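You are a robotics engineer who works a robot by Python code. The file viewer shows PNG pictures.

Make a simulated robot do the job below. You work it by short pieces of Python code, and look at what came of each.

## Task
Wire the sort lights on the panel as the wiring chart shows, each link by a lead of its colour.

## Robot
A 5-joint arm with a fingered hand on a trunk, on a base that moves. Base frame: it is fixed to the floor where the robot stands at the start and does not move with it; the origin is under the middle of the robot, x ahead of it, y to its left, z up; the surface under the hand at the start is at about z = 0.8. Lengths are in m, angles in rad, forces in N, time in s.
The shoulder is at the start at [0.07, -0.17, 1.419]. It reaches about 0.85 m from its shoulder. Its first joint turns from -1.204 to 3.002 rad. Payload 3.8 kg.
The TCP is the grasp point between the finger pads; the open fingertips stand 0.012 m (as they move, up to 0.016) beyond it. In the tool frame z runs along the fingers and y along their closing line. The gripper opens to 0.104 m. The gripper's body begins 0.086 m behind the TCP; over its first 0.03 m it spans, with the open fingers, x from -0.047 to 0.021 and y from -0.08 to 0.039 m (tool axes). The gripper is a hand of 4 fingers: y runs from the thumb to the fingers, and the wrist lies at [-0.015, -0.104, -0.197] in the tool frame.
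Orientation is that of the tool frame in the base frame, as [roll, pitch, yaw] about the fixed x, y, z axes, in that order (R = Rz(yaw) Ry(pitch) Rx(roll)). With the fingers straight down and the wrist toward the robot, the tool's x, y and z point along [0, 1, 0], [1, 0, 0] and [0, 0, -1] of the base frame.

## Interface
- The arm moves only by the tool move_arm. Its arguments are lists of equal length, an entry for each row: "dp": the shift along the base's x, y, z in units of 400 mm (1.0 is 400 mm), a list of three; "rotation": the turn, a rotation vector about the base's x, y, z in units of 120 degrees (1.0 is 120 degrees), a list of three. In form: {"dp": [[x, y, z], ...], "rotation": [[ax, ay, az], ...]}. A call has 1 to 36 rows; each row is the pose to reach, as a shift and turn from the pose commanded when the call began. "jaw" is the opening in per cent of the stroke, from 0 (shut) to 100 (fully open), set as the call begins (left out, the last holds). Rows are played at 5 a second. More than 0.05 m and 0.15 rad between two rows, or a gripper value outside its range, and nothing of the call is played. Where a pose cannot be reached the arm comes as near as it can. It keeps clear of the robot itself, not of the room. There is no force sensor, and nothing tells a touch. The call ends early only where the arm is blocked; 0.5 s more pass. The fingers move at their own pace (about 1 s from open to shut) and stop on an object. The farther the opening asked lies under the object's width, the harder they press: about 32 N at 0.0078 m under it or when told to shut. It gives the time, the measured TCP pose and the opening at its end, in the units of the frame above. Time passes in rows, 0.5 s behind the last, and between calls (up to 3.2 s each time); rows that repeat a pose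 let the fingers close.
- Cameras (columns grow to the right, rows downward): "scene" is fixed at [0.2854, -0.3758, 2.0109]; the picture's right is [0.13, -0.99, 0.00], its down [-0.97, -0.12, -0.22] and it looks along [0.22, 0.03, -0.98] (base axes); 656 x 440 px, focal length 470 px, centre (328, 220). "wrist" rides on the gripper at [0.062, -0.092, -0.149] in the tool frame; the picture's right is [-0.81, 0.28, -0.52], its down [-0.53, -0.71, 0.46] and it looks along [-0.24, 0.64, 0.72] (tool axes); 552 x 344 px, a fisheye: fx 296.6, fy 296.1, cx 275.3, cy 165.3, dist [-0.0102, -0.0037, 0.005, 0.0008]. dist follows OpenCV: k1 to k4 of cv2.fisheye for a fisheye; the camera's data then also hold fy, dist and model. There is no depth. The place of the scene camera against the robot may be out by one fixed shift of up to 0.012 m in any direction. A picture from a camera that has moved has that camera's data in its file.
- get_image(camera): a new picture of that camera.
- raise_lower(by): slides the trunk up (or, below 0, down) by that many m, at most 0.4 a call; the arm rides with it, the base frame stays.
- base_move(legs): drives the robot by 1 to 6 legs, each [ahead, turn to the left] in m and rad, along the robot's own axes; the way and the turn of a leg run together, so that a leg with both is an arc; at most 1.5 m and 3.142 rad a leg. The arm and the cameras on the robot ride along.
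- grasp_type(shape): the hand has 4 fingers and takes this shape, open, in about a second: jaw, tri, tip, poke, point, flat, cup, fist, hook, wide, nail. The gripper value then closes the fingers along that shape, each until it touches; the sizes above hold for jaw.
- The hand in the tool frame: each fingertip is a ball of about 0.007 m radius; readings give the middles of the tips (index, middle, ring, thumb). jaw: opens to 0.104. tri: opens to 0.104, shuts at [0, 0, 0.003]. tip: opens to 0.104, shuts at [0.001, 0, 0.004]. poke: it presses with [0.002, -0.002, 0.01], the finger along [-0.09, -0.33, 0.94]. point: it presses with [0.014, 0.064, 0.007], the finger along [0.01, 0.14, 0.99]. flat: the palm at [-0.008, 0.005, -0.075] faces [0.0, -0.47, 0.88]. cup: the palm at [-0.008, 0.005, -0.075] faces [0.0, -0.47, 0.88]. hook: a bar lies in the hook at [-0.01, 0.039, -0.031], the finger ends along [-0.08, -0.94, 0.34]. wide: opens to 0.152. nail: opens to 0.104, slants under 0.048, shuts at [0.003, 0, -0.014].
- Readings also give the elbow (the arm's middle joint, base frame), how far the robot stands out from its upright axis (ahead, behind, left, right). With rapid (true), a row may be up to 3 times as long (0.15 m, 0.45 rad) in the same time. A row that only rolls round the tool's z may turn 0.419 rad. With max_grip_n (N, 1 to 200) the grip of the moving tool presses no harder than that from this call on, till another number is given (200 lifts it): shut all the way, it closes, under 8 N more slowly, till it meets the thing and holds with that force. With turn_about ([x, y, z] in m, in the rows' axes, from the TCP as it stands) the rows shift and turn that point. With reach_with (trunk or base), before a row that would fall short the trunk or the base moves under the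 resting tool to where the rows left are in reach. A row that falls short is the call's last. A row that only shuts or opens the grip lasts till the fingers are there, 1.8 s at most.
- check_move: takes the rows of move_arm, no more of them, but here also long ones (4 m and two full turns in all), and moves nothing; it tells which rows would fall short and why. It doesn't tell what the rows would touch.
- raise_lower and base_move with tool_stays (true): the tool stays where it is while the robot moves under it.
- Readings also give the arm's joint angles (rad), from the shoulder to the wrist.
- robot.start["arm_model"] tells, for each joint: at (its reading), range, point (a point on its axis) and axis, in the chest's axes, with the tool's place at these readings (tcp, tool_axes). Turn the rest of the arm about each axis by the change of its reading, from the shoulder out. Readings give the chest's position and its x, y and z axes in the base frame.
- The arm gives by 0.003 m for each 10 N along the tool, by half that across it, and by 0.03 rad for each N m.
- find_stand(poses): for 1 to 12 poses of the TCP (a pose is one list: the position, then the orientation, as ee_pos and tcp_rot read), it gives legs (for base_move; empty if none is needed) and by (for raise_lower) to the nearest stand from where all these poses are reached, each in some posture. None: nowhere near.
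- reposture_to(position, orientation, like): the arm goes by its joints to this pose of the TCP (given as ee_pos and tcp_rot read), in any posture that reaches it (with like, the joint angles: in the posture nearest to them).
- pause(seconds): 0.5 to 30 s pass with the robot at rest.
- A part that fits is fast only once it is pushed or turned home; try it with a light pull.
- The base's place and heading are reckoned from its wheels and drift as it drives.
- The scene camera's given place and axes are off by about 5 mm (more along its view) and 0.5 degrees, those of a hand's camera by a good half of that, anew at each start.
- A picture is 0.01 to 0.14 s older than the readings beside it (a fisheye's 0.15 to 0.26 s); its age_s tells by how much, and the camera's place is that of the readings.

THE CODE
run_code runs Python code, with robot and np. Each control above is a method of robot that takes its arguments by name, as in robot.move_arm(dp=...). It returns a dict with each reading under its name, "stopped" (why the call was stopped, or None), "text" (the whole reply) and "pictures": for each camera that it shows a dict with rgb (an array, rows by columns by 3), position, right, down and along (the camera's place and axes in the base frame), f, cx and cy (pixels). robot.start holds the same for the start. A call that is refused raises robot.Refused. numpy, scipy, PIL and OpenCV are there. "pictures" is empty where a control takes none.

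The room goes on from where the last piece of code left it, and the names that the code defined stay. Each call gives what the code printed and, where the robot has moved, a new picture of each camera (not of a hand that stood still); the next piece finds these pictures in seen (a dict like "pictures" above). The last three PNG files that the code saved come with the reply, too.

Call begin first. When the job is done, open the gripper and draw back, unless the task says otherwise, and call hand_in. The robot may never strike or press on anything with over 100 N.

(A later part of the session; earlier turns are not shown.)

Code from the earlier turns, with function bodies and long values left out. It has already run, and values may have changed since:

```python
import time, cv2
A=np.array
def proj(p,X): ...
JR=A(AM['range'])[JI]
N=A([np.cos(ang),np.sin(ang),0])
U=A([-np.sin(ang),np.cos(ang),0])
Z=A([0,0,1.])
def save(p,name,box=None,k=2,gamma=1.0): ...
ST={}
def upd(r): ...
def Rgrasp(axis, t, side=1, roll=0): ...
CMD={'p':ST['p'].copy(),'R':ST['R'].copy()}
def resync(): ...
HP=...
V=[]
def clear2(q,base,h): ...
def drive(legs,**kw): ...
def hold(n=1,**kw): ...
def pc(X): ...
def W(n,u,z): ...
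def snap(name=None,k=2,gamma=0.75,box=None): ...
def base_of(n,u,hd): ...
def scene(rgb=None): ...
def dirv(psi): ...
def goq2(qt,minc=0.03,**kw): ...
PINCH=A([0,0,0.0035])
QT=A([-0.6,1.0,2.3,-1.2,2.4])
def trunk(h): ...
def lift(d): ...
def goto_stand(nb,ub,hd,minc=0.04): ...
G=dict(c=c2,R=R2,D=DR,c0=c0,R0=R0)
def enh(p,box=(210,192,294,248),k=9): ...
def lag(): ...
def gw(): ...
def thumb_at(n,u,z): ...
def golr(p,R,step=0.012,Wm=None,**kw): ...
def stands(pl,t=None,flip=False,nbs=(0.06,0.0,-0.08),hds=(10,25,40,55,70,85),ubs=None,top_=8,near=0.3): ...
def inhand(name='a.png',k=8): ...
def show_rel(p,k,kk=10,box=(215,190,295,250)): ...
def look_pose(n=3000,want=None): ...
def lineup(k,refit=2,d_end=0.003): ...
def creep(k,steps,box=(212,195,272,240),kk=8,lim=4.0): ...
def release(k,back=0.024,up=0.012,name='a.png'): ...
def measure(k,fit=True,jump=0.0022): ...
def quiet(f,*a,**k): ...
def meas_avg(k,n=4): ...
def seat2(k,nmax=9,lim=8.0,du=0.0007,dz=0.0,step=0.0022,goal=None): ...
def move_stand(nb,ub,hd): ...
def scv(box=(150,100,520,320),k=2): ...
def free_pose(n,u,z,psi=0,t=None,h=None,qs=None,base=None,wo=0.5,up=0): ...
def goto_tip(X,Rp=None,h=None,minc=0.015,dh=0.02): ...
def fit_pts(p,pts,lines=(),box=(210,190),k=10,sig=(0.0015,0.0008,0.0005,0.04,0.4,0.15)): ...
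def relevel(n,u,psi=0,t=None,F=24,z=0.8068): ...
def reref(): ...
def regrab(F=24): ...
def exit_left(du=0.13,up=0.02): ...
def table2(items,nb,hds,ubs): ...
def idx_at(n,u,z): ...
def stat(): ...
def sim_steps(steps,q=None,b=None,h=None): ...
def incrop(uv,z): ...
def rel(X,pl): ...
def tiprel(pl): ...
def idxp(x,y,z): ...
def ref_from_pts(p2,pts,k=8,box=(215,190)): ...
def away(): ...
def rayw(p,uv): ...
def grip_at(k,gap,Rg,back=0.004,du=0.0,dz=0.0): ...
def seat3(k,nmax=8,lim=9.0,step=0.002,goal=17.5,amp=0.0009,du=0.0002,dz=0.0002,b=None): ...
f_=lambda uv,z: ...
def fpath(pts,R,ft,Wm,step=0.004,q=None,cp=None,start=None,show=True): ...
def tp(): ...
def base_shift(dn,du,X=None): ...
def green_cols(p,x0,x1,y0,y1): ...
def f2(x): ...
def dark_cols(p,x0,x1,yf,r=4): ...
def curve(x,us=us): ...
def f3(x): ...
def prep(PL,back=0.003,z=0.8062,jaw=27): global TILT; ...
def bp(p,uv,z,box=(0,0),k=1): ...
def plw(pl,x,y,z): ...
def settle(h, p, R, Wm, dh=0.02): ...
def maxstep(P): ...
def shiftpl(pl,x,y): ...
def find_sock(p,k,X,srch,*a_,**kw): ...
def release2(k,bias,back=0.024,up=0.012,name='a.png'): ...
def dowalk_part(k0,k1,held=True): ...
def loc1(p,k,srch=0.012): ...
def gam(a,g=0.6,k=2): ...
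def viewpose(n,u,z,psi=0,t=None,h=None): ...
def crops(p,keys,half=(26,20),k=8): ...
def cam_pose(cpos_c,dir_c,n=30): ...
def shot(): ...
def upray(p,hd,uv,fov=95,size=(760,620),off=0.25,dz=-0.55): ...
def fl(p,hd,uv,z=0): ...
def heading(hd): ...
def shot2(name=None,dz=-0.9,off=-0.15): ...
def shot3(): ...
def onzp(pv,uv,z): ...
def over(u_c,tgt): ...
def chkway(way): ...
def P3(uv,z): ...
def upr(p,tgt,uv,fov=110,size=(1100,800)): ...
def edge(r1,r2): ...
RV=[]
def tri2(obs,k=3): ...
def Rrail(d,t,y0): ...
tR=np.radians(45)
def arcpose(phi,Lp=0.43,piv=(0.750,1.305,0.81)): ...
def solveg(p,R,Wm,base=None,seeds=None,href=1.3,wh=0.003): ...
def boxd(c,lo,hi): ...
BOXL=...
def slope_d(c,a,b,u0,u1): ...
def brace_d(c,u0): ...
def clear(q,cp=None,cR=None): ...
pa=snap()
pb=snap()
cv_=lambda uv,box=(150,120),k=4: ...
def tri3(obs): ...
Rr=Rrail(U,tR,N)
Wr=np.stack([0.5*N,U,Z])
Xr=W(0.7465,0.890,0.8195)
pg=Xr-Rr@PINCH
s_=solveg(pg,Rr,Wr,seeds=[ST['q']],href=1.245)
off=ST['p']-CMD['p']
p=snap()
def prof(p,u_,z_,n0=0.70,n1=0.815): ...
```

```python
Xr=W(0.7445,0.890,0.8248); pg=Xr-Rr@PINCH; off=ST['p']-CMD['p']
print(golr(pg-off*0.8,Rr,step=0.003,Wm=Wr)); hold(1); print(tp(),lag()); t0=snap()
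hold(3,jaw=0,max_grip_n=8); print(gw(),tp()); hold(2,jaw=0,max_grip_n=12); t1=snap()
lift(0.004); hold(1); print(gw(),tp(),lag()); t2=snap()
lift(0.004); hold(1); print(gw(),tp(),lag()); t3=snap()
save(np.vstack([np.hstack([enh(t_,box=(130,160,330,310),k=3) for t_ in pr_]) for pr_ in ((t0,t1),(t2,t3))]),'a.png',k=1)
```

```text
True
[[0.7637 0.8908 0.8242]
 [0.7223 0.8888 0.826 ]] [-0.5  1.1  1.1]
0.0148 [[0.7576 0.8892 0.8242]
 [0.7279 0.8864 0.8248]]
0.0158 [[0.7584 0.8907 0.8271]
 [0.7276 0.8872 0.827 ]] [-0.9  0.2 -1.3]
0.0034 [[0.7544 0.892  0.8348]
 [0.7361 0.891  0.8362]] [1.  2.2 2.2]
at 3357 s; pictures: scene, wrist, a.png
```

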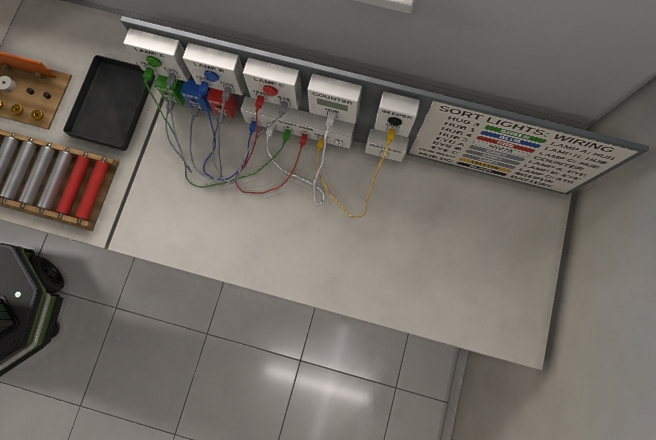

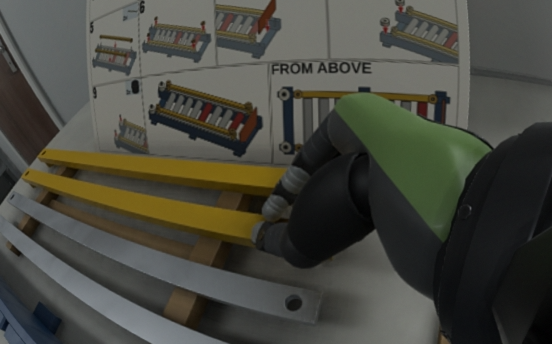

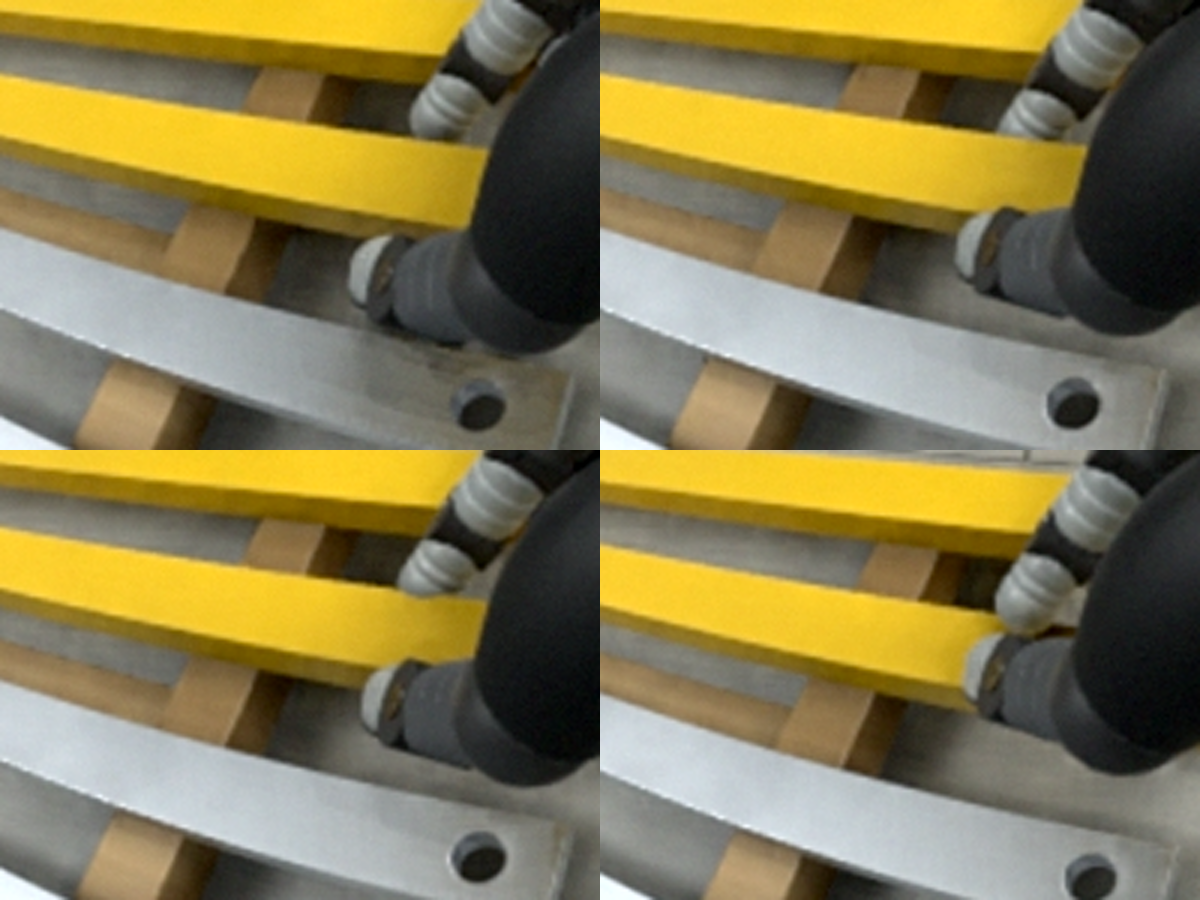

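```python
hold(5,jaw=30); hold(3,jaw=26); lift(-0.008); hold(1); print(tp(),lag())
hold(3,jaw=0,max_grip_n=8); hold(2,jaw=0,max_grip_n=18); t0=snap(); print(gw(),tp(),lag())
p0_=CMD['p'].copy(); R0_=CMD['R'].copy()
golr(p0_-0.0045*N,R0_,step=0.0015,Wm=Wr); hold(1); t1=snap(); print(gw(),tp(),lag())
golr(p0_,R0_,step=0.0015,Wm=Wr); hold(1); t2=snap(); print(gw(),tp(),lag()); hold(4,jaw=30); t3=snap()
for v in (t0,t1,t2,t3): print(prof(v,0.925,0.831,0.70,0.80))
save(np.hstack([enh(t_,box=(150,160,330,310),k=4) for t_ in (t0,t1)]),'a.png',k=1)
```

```text
[[0.7646 0.8899 0.8254]
 [0.7225 0.8888 0.8268]] [-0.3  0.7  2.2]
0.0143 [[0.7589 0.8918 0.8248]
 [0.7296 0.8892 0.8244]] [0.6 1.3 0.5]
0.0132 [[0.7565 0.8918 0.8254]
 [0.7284 0.8896 0.8278]] [1.8 1.3 1.5]
0.0136 [[0.7584 0.8914 0.8258]
 [0.7299 0.8893 0.8269]] [0.1 0.6 2.3]
[(0.7085, -9.0), (0.734, 17.0), (0.7535, -12.0), (0.7775, 12.0), (0.7975, -10.0)]
[(0.707, -9.0), (0.7325, 16.0), (0.7525, -14.0), (0.7675, -3.0), (0.7765, 14.0), (0.7965, -9.0)]
[(0.709, -9.0), (0.7345, 17.0), (0.7545, -13.0), (0.7785, 12.0), (0.7985, -11.0)]
[(0.7075, -9.0), (0.733, 17.0), (0.753, -12.0), (0.768, -3.0), (0.7765, 14.0), (0.797, -9.0)]
at 3368 s; pictures: scene, wrist, a.png
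```

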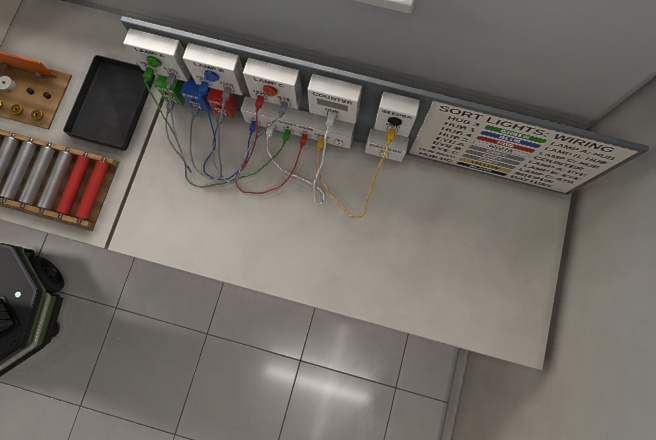

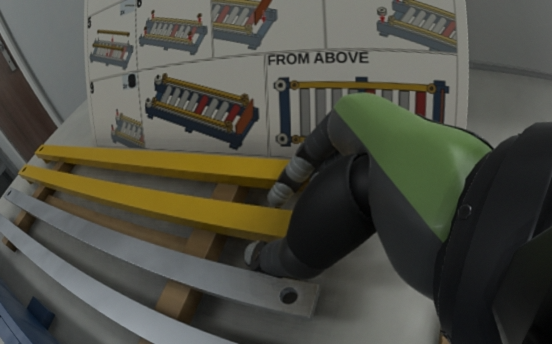

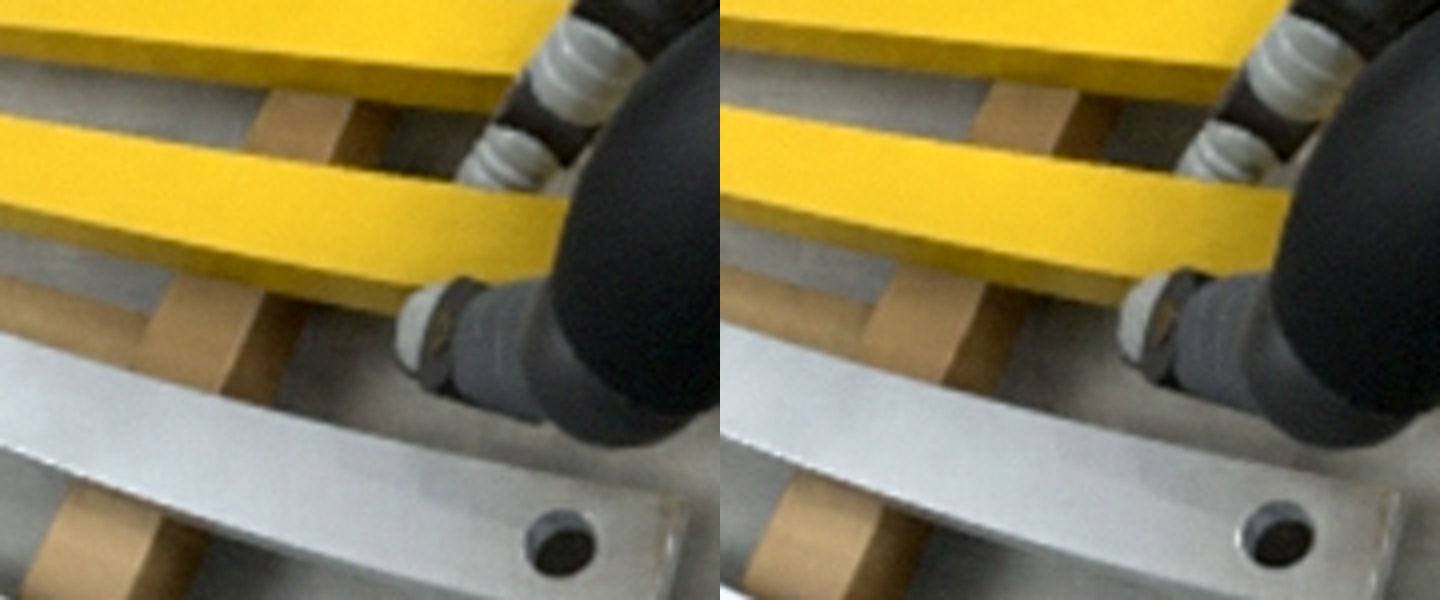

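```python
import inspect
r=lift(0.06)
stat()
```

```text
tool [0.744 0.886 0.888] base [0.031 0.956 1.299] 50.3 gw 0.0323
at 3369 s; pictures: scene, wrist
```

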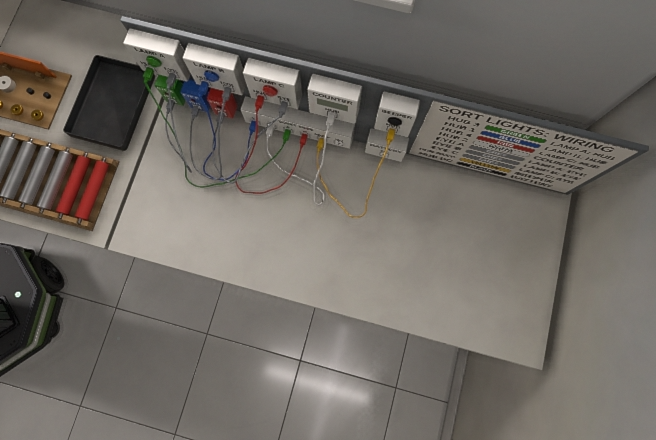

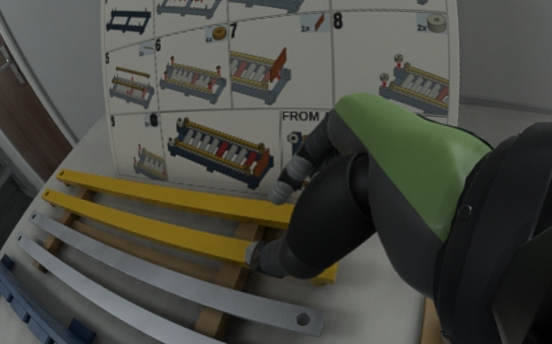

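```python
trunk(1.47); stat()
print(BOXL)
print(ST['r']['text'])
```

```text
tool [0.744 0.887 1.059] base [0.03  0.958 1.47 ] 50.3 gw 0.0323
[((0.39, 0.31, 0), (0.61, 0.77, 0.865)), ((0.62, 0.3, 0), (0.92, 0.5, 0.835)), ((0.63, 0.52, 0), (0.82, 0.77, 0.835)), ((0.77, 0.53, 0), (0.8, 0.745, 0.89)), ((0.38, 0.8, 0), (0.62, 1.39, 0.865)), ((0.585, 0.85, 0), (0.605, 0.875, 0.915)), ((0.585, 1.28, 0), (0.605, 1.305, 0.915)), ((0.4, 0.85, 0), (0.43, 0.875, 0.915)), ((0.4, 1.28, 0), (0.43, 1.305, 0.915))]
time_s: 3371.4
ee_pos: [0.835, 0.8354, 1.0592]
tcp_rot: [-3.108, -0.792, 1.489]
grip_width: 0.0308
shape: tip
fingertips: [[-0.0004, 0.0229, 0.0045], [-0.0078, -0.0039, -0.048], [-0.0246, -0.0064, -0.0548], [0.0005, -0.0244, 0.0036]]
joint angles: [-0.593, 1.251, 0.0, 1.19, 0.0, 0.309, 2.353]
elbow: [0.5036, 0.6455, 1.3635]
trunk travel left (down, up): [-0.923, 0.017]
robot x, y, heading: [0.1298, 0.9629, 0.793]
stands out: [0.43, 0.272, 0.309, 0.683]
chest position: [0.1295, 0.9663, 1.4704]
chest axes: [[0.7019, 0.7123, -0.0001], [-0.7123, 0.7019, 0.0005], [0.0005, -0.0003, 1.0]]
at 3371 s; pictures: scene, wrist
```

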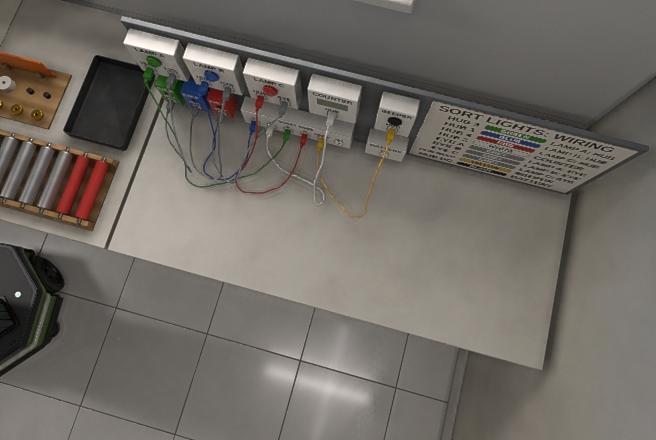

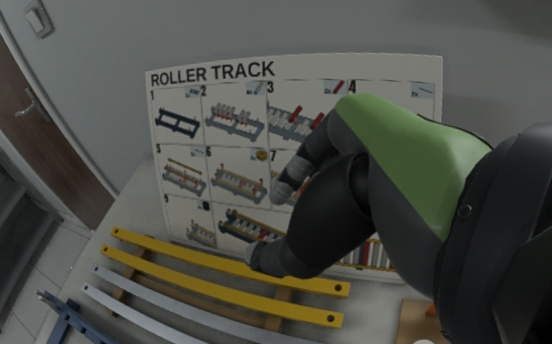

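```python
print(goq2(QT,0.05)); stat()
for i,p in enumerate(V):
    c=pc(p['position'])[0]
    if c[0]>0.72 and c[2]>1.1: print(i,np.round(c,2),np.round([p['along']@N,p['along']@U,p['along'][2]],2))
print(len(V))
print(JR, robot.start['arm_model'])
```

```text
True
tool [0.552 1.021 1.087] base [0.03  0.957 1.473] 50.3 gw 0.0323
738 [ 0.81 -0.19  1.46] [-0.23 -0.1  -0.97]
756
[[-1.1519  2.9671]
 [-0.4014  2.5656]
 [ 0.0349  2.5133]
 [-2.0071  2.0071]
 [-3.002   3.002 ]] {'at': [-0.92502, 1.7558, 0.0, 1.09135, 0.0, 0.47962, 1.7558], 'range': [[-1.15192, 2.96706], [-0.40143, 2.56563], [0.0, 0.0], [0.03491, 2.51327], [0.0, 0.0], [-2.00713, 2.00713], [-3.00197, 3.00197]], 'point': [[0.07, -0.1, 0.0001], [0.07, -0.1691, 0.0001], [0.0849, -0.2692, 0.0114], [0.1377, -0.5028, 0.0141], [0.1879, -0.5698, -0.0316], [0.3039, -0.6573, -0.1583], [0.337, -0.6573, -0.2023]], 'axis': [[0.0, -1.0, 0.0003], [-0.6018, 0.0003, 0.7986], [0.0, 0.0, 0.0], [0.785, 0.1842, 0.5915], [0.0, 0.0, 0.0], [0.785, 0.1842, 0.5915], [0.6018, -0.0002, -0.7986]], 'slides': [False, False, False, False, False, False, False], 'tcp': [0.4083, -0.6424, -0.3556], 'tool_axes': [[-0.0001, 1.0, -0.0003], [1.0, 0.0001, 0.0], [0.0, -0.0003, -1.0]]}
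at 3375 s; pictures: scene, wrist
```

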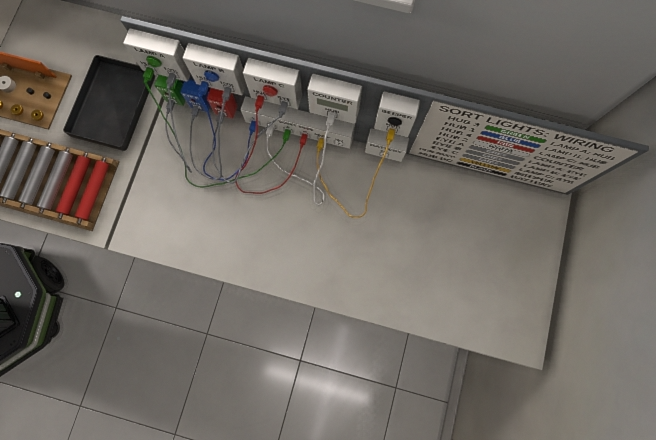

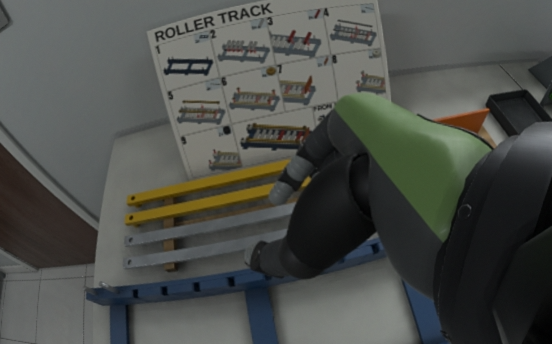

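```python
for i in range(730,756):
    p=V[i]; c=pc(p['position'])[0]
    print(i,np.round(c,2),np.round([p['along']@N,p['along']@U,p['along'][2]],2))
save(V[738],'a.png',k=2,gamma=0.6)
save(V[739],'b.png',k=2,gamma=0.6)
save(V[740],'c.png',k=2,gamma=0.6)
```

```text
730 [-0.55  2.17  1.5 ] [-0.62  0.57 -0.54]
731 [-0.7   1.92  1.5 ] [-0.84  0.11 -0.54]
732 [-0.7  1.7  1.5] [-0.8  -0.28 -0.54]
733 [0.16 0.25 1.26] [ 0.55 -0.24 -0.8 ]
734 [ 0.5  -0.05  1.25] [ 0.28 -0.45 -0.85]
735 [ 0.58 -0.1   1.25] [ 0.29 -0.56 -0.77]
736 [ 0.47 -0.29  1.15] [ 0.24 -0.8  -0.54]
737 [0.51 0.03 1.26] [ 0.25 -0.22 -0.94]
738 [ 0.81 -0.19  1.46] [-0.23 -0.1  -0.97]
739 [ 0.07 -0.16  0.93] [ 0.61 -0.26 -0.75]
740 [ 0.07 -0.16  0.63] [ 0.61 -0.26 -0.75]
741 [0.49 0.87 1.26] [ 0.34 -0.55 -0.76]
742 [0.5  1.01 1.25] [ 0.5  -0.28 -0.82]
743 [0.42 1.06 1.16] [ 0.97  0.   -0.24]
744 [0.42 0.98 1.21] [ 0.37 -0.3  -0.88]
745 [0.69 0.77 1.14] [ 0.5   0.48 -0.72]
746 [0.68 0.77 1.07] [ 0.5   0.48 -0.72]
747 [0.66 0.82 0.99] [ 0.6   0.39 -0.7 ]
748 [0.65 0.82 0.98] [ 0.63  0.36 -0.69]
749 [0.65 0.82 0.98] [ 0.62  0.36 -0.69]
750 [0.65 0.82 0.98] [ 0.62  0.36 -0.7 ]
751 [0.66 0.82 0.99] [ 0.62  0.36 -0.69]
752 [0.66 0.82 0.98] [ 0.62  0.36 -0.69]
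753 [0.65 0.82 0.98] [ 0.62  0.37 -0.7 ]
754 [0.66 0.82 0.98] [ 0.62  0.36 -0.69]
755 [0.65 0.82 0.98] [ 0.62  0.36 -0.69]
at 3375 s; pictures: a.png, b.png, c.png
```

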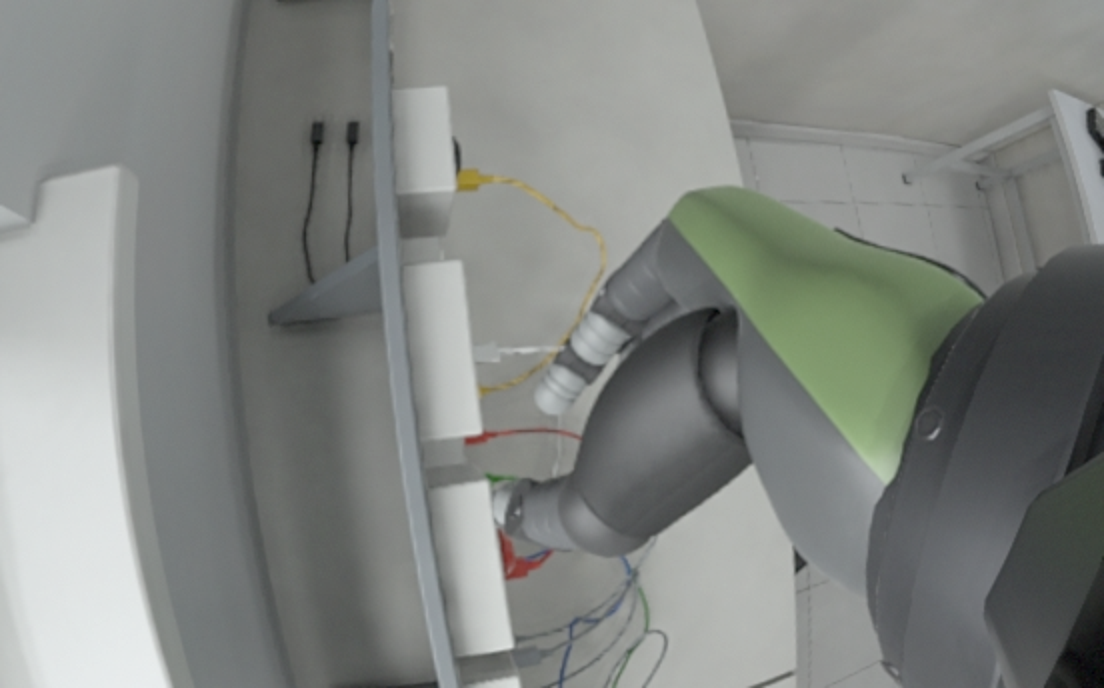

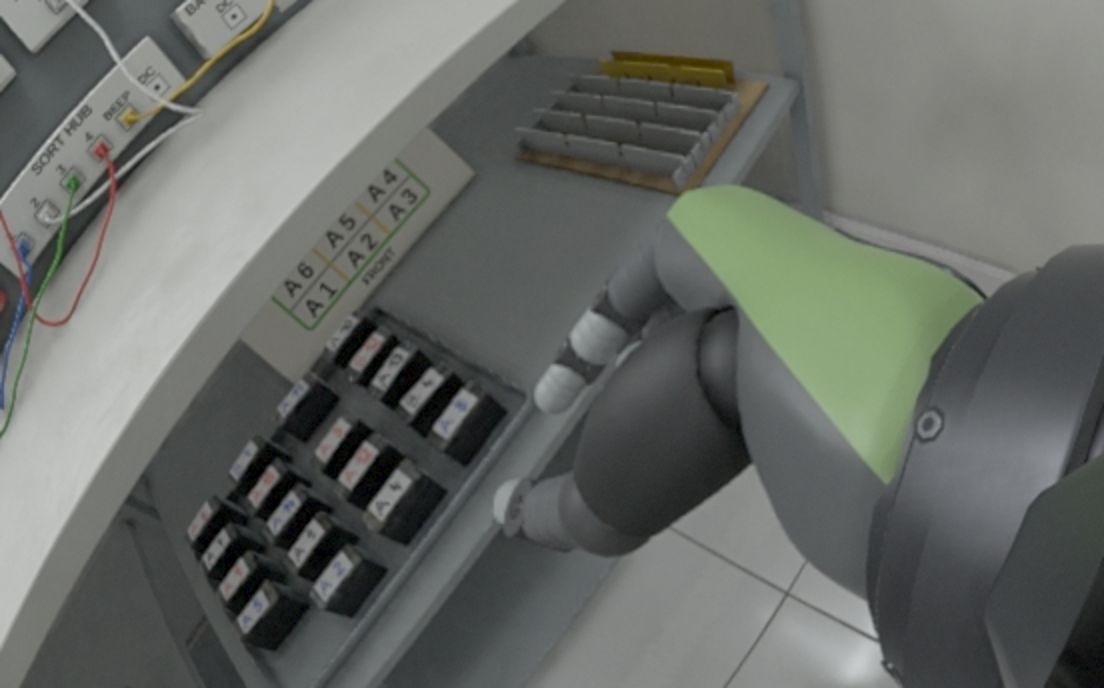

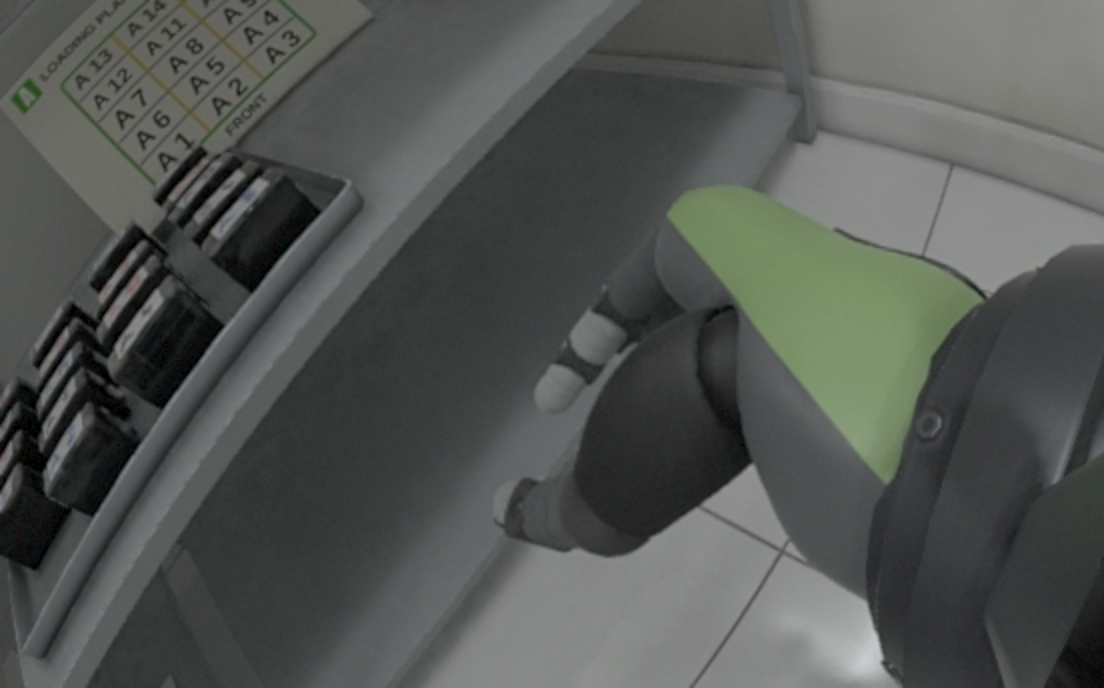

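```python
drive([[-0.16,0.0]]); stat()
print(goto_stand(-0.10,0.26,50)); stat()
sc=scene()
save(sc,'a.png',box=(20,30,200,200),k=5,gamma=0.6)
snap('b.png')
```

```text
tool [0.451 0.894 1.088] base [-0.074  0.832  1.471] 50.1 gw 0.0323
True
tool [0.427 0.325 1.089] base [-0.096  0.269  1.473] 49.5 gw 0.0323
at 3384 s; pictures: scene, wrist, a.png, b.png
```

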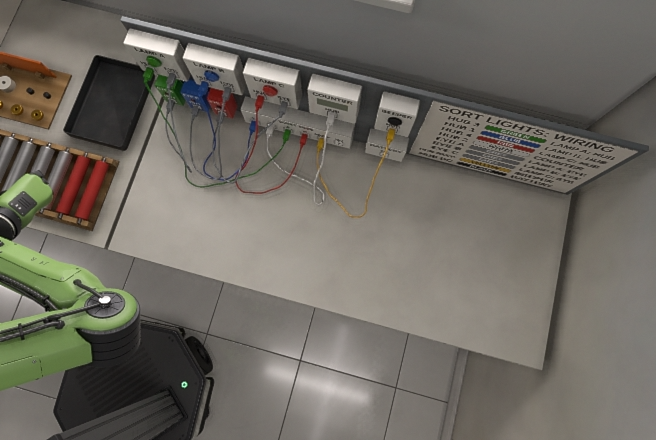

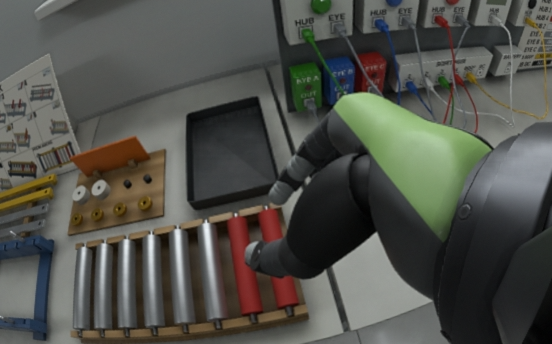

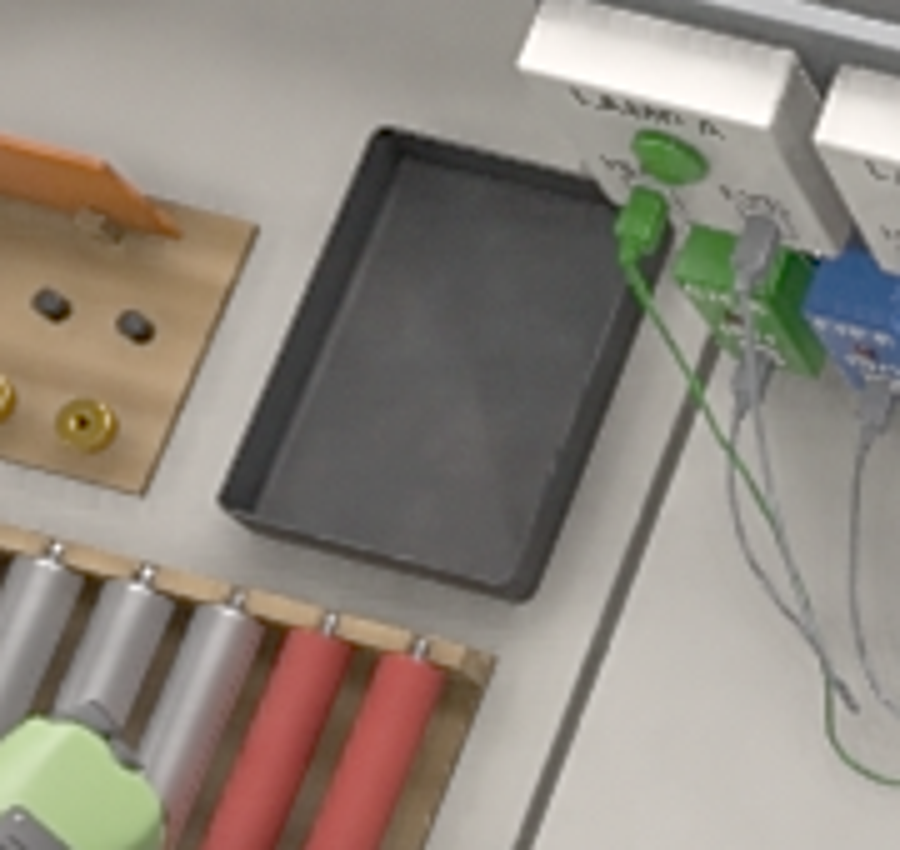

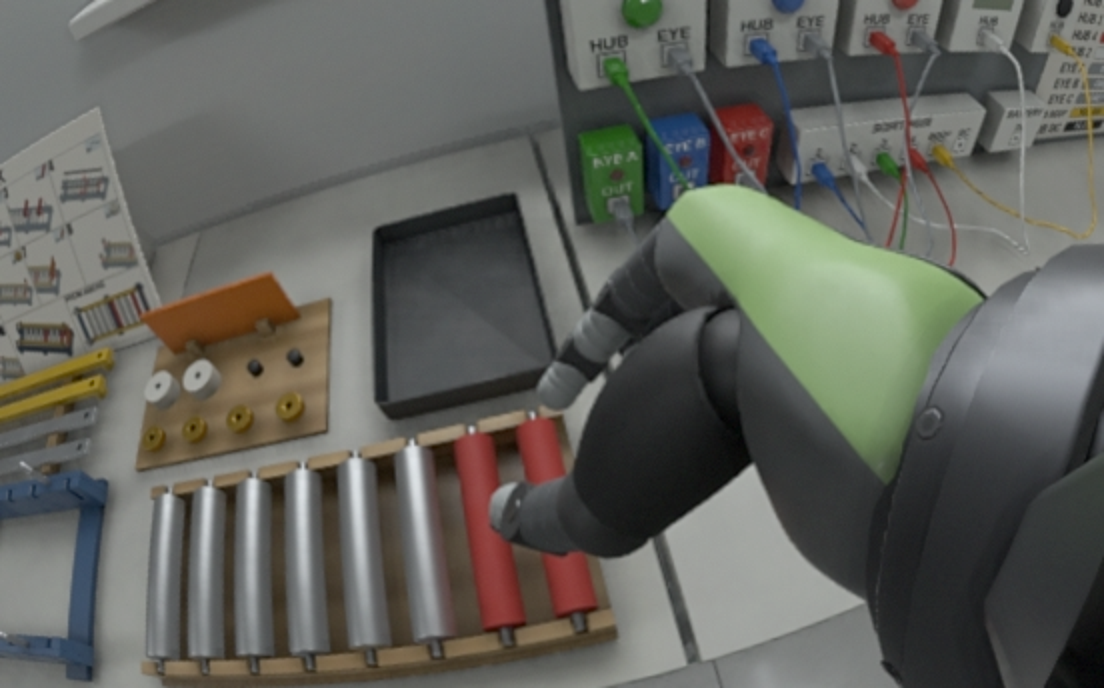

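```python
pw=V[-1]
def s2(uv): return ((A(uv,float)+0.5)/5-0.5+A([20,30])+0.5)*2-0.5
print(tri2([(sc,s2((222,503))),(pw,(376,402))],k=2))
print(tri2([(sc,s2((378,130))),(pw,(376,229))],k=2))
for z in (0.83,0.84):
    print(z,bp(pw,(516,196),z,k=2),bp(pw,(376,402),z,k=2),bp(pw,(376,229),z,k=2),bp(sc,(514,590),z,box=(20,30),k=5),bp(sc,(222,503),z,box=(20,30),k=5),bp(sc,(378,130),z,box=(20,30),k=5))
save(pw,'a.png',box=(170,85,300,220),k=7,gamma=0.55)
print(G['t'],G['R'],G.keys())
print(np.round(HP,3))
```

```text
(array([0.6369, 0.4797, 0.8224]), [[0.3, 0.3], [-0.5, -0.3]])
(array([0.868 , 0.4769, 0.8266]), [[0.2, 0.1], [-0.2, -0.1]])
0.83 [0.86   0.3104 0.83  ] [0.6307 0.4759 0.83  ] [0.8634 0.4752 0.83  ] [0.6289 0.3063 0.83  ] [0.6355 0.4755 0.83  ] [0.8668 0.4752 0.83  ]
0.84 [0.8479 0.3106 0.84  ] [0.624  0.4723 0.84  ] [0.8512 0.4716 0.84  ] [0.6263 0.3008 0.84  ] [0.6329 0.4686 0.84  ] [0.8621 0.4682 0.84  ]
0.7330382858376184 [[ 0.7149  0.0048  0.6992]
 [-0.0043 -0.9999  0.0112]
 [ 0.6992 -0.011  -0.7149]] dict_keys(['c', 'R', 'D', 'c0', 'R0', 'pl', 't', 'flip', 'roll', 'ref'])
[[ 0.     0.06   0.01 ]
 [ 0.    -0.06   0.01 ]
 [ 0.     0.     0.01 ]
 [ 0.024  0.04  -0.1  ]
 [-0.047  0.04  -0.1  ]
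 [-0.047 -0.08  -0.1  ]
 [ 0.024 -0.08  -0.1  ]
 [ 0.085 -0.092 -0.149]
 [ 0.062 -0.11  -0.17 ]]
at 3384 s; pictures: a.png
```

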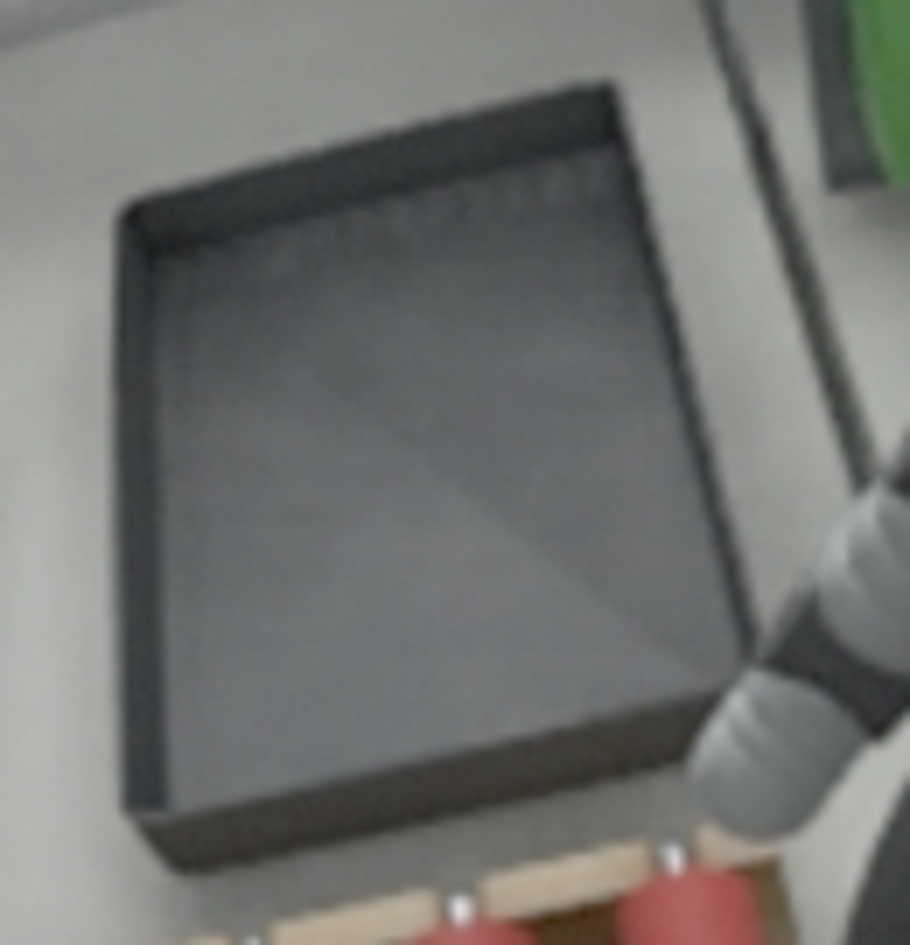

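```python
Xt=W(0.76,0.477,0.818)
for t_ in (25,35):
  Rt=Rgrasp(dirv(0.0),np.radians(t_))
  for nb,ub,hd in [(-0.096,0.269,49.5),(-0.02,0.36,49.5),(0.0,0.5,30),(0.0,0.6,30),(0.0,0.7,10),(0.0,0.8,0),(0,0.9,0),(0,0.7,30),(0,0.8,30)]:
    b=base_of(nb,ub,np.radians(hd)); s=solveg(Xt,Rt,np.eye(3),base=b,href=1.25)
    if s: print(t_,nb,ub,hd,round(s[1],3),np.round(s[2],2),np.round(s[3],1),np.round(clear2(s[2],b,s[1]),3))
    else: print(t_,nb,ub,hd,None)
```

```text
25 -0.096 0.269 49.5 1.087 [ 1.13  0.49  0.57 -1.3   2.03] [33.2 -5.6 16.2] [0.    0.136 1.123 0.   ]
25 -0.02 0.36 49.5 1.134 [ 0.76  0.56  1.12 -1.77  2.15] [21.3  1.7  6.9] [0.    0.154 1.152 0.   ]
25 0.0 0.5 30 1.116 [ 0.76  0.4   1.29 -1.77  1.91] [24.4  0.5  9.4] [ 0.     0.149  1.191 -0.016]
25 0.0 0.6 30 1.09 [ 0.68  0.58  1.41 -1.81  1.87] [15.  -1.6  7.1] [ 0.     0.163  1.229 -0.038]
25 0.0 0.7 10 1.087 [ 0.86  0.32  1.18 -1.56  1.58] [21.  -4.9 12.3] [ 0.     0.153  1.258 -0.023]
25 0.0 0.8 0 1.081 [ 0.99  0.26  0.94 -1.35  1.42] [18.7 -7.4 13.4] [0.    0.156 1.258 0.   ]
25 0 0.9 0 1.069 [ 1.06  0.39  0.76 -1.2   1.34] [12.5 -8.3 11.3] [0.    0.166 1.267 0.   ]
25 0 0.7 30 1.07 [ 0.62  0.75  1.4  -1.8   1.83] [ 5.9 -1.5  3.4] [ 0.     0.169  1.274 -0.041]
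25 0 0.8 30 1.158 [ 0.47  0.82  1.16 -1.5   1.9 ] [ 0. -0.  0.] [0.004 0.168 1.277 0.   ]
35 -0.096 0.269 49.5 1.087 [ 1.05  0.49  0.7  -1.31  2.09] [32.4  0.6 18.8] [0.    0.137 1.116 0.   ]
35 -0.02 0.36 49.5 1.097 [ 0.7   0.59  1.31 -1.79  2.2 ] [21.8  3.9 10.2] [ 0.     0.154  1.134 -0.025]
35 0.0 0.5 30 1.067 [ 0.72  0.43  1.48 -1.79  1.95] [23.7  1.9 13.5] [-0.01   0.149  1.178 -0.06 ]
35 0.0 0.6 30 1.041 [ 0.65  0.62  1.58 -1.82  1.93] [14.1 -0.4  9.3] [-0.027  0.166  1.214 -0.06 ]
35 0.0 0.7 10 1.035 [ 0.83  0.34  1.37 -1.58  1.63] [18.5 -3.2 14.7] [-0.024  0.156  1.259 -0.04 ]
35 0.0 0.8 0 1.033 [ 0.93  0.27  1.15 -1.38  1.47] [15.7 -5.2 14.7] [-0.001  0.161  1.261 -0.02 ]
35 0 0.9 0 1.033 [ 0.99  0.4   0.97 -1.24  1.42] [10.1 -5.  10.7] [ 0.     0.171  1.271 -0.013]
35 0 0.7 30 1.03 [ 0.57  0.79  1.56 -1.79  1.94] [ 4.8 -0.7  3.5] [-0.019  0.169  1.255 -0.06 ]
35 0 0.8 30 1.158 [ 0.32  0.86  1.29 -1.4   2.11] [0. 0. 0.] [0.005 0.167 1.277 0.   ]
at 3384 s; pictures: none, as the robot has not moved
```

```python
print(goto_stand(-0.13,0.725,30)); drive([[0.14,0]]); stat()
Rt=Rgrasp(dirv(0.0),np.radians(25)); Xt=W(0.76,0.477,0.818)
s=solveg(Xt,Rt,np.eye(3),href=1.2); print(s)
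hT,qT=s[1],s[2]
print(goq2(qT,0.05)); stat()
trunk(hT+0.09); stat()
p1=snap('a.png',gamma=0.6)
```

```text
True
tool [0.516 0.683 1.088] base [0.001 0.794 1.473] 31.4 gw 0.0323
(np.float64(0.20052853576826088), np.float64(1.1877842217960939), array([ 0.4211,  0.8142,  1.1159, -1.4392,  1.9558]), array([ 0., -0.,  0.]))
True
tool [0.759 0.476 1.102] base [-0.001  0.792  1.474] 31.4 gw 0.0323
tool [0.759 0.475 0.909] base [-0.001  0.79   1.277] 31.4 gw 0.0323
at 3401 s; pictures: scene, wrist, a.png
```

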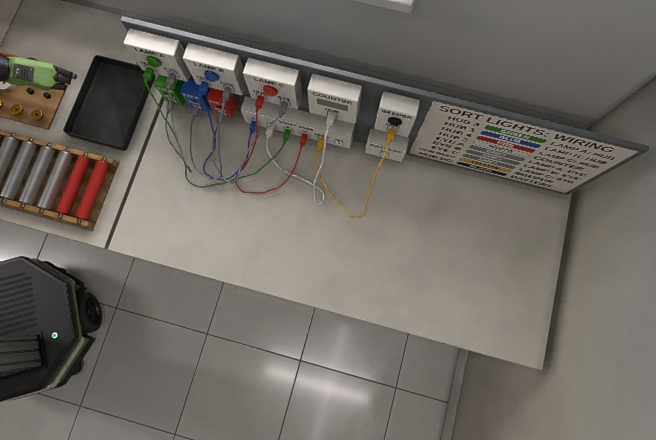

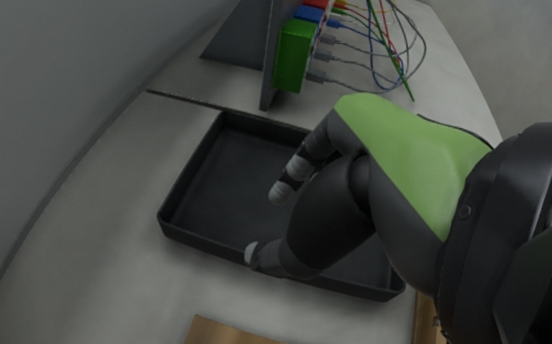

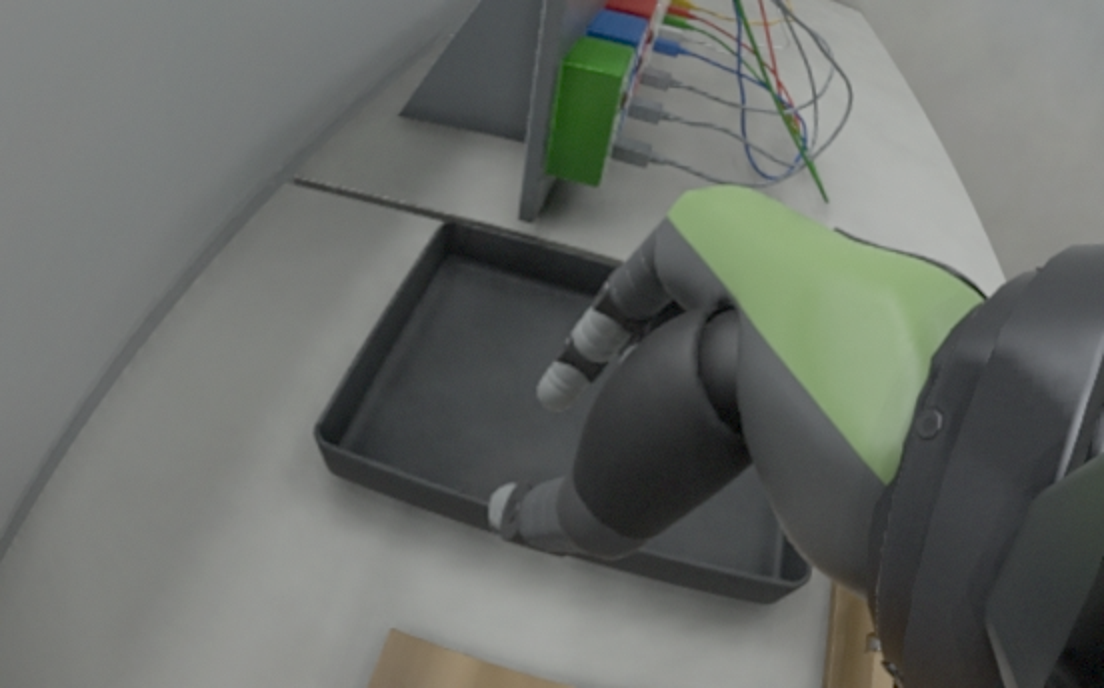

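```python
lift(-0.05); stat()
p2=snap('a.png',gamma=0.55)
for z in (0.822,0.826,0.83):
    print(z,bp(p1,(316,430),z,k=2),bp(p1,(775,582),z,k=2),bp(p1,(445,222),z,k=2))
```

```text
tool [0.758 0.474 0.857] base [-0.001  0.792  1.226] 31.4 gw 0.0323
0.822 [0.8702 0.4605 0.822 ] [0.6385 0.465  0.822 ] [0.8712 0.2924 0.822 ]
0.826 [0.8682 0.4623 0.826 ] [0.6403 0.4667 0.826 ] [0.8693 0.2969 0.826 ]
0.83 [0.8663 0.464  0.83  ] [0.6421 0.4684 0.83  ] [0.8674 0.3013 0.83  ]
at 3403 s; pictures: scene, wrist, a.png
```

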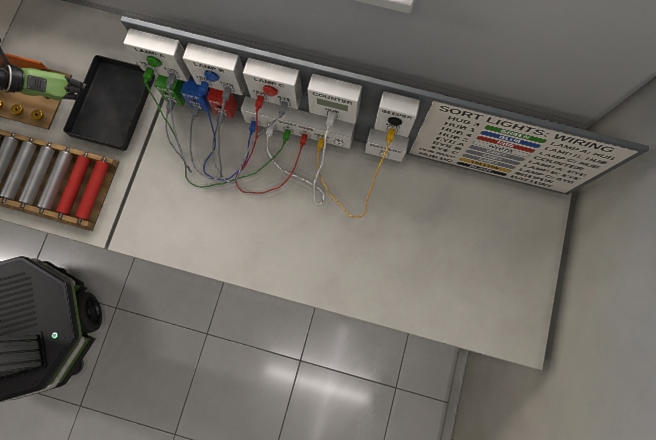

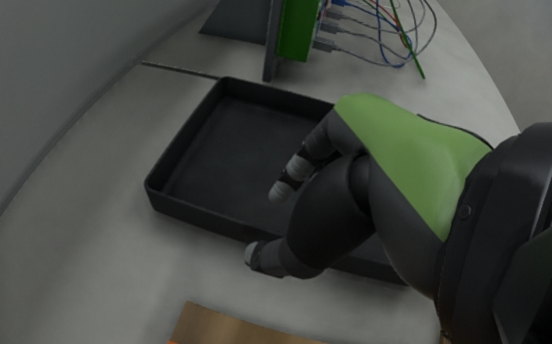

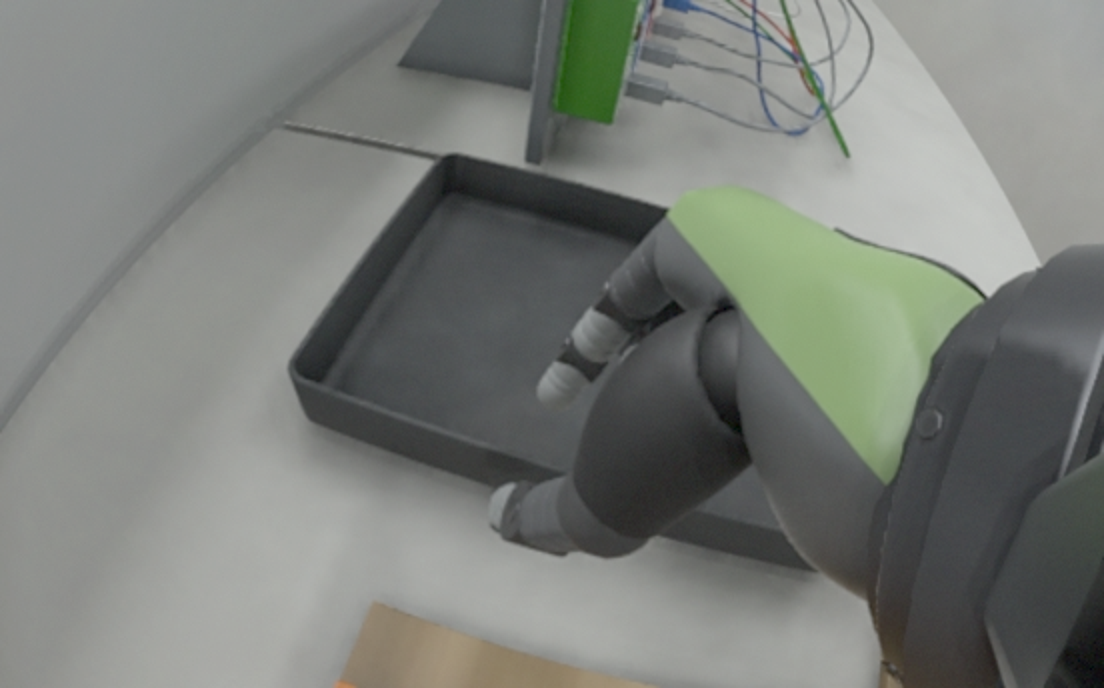

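```python
print(tri2([(p1,(316,430)),(p2,(291,368))],k=2), tri2([(p1,(445,222)),(p2,(447,155))],k=2), tri2([(p1,(330,470)),(p2,(308,418))],k=2))
for z in (0.822,0.826): print(bp(p2,(560,472),z,k=2),bp(p2,(400,414),z,k=2))
golr(W(0.758,0.465,0.845),CMD['R']); stat()
lift(-0.027); stat()
p3=snap('a.png',gamma=0.55)
```

```text
(array([0.8709, 0.4593, 0.8199]), [[0.4, -0.2], [-0.4, 0.2]]) (array([0.8664, 0.3007, 0.8298]), [[0.9, 0.0], [-1.0, -0.0]]) (array([0.8643, 0.4666, 0.7946]), [[0.5, -0.2], [-0.6, 0.3]])
[0.7504 0.4646 0.822 ] [0.8164 0.4626 0.822 ]
[0.7504 0.4667 0.826 ] [0.815  0.4647 0.826 ]
tool [0.756 0.464 0.845] base [-0.     0.791  1.226] 31.4 gw 0.0323
tool [0.756 0.465 0.818] base [-0.001  0.792  1.199] 31.4 gw 0.0323
at 3405 s; pictures: scene, wrist, a.png
```

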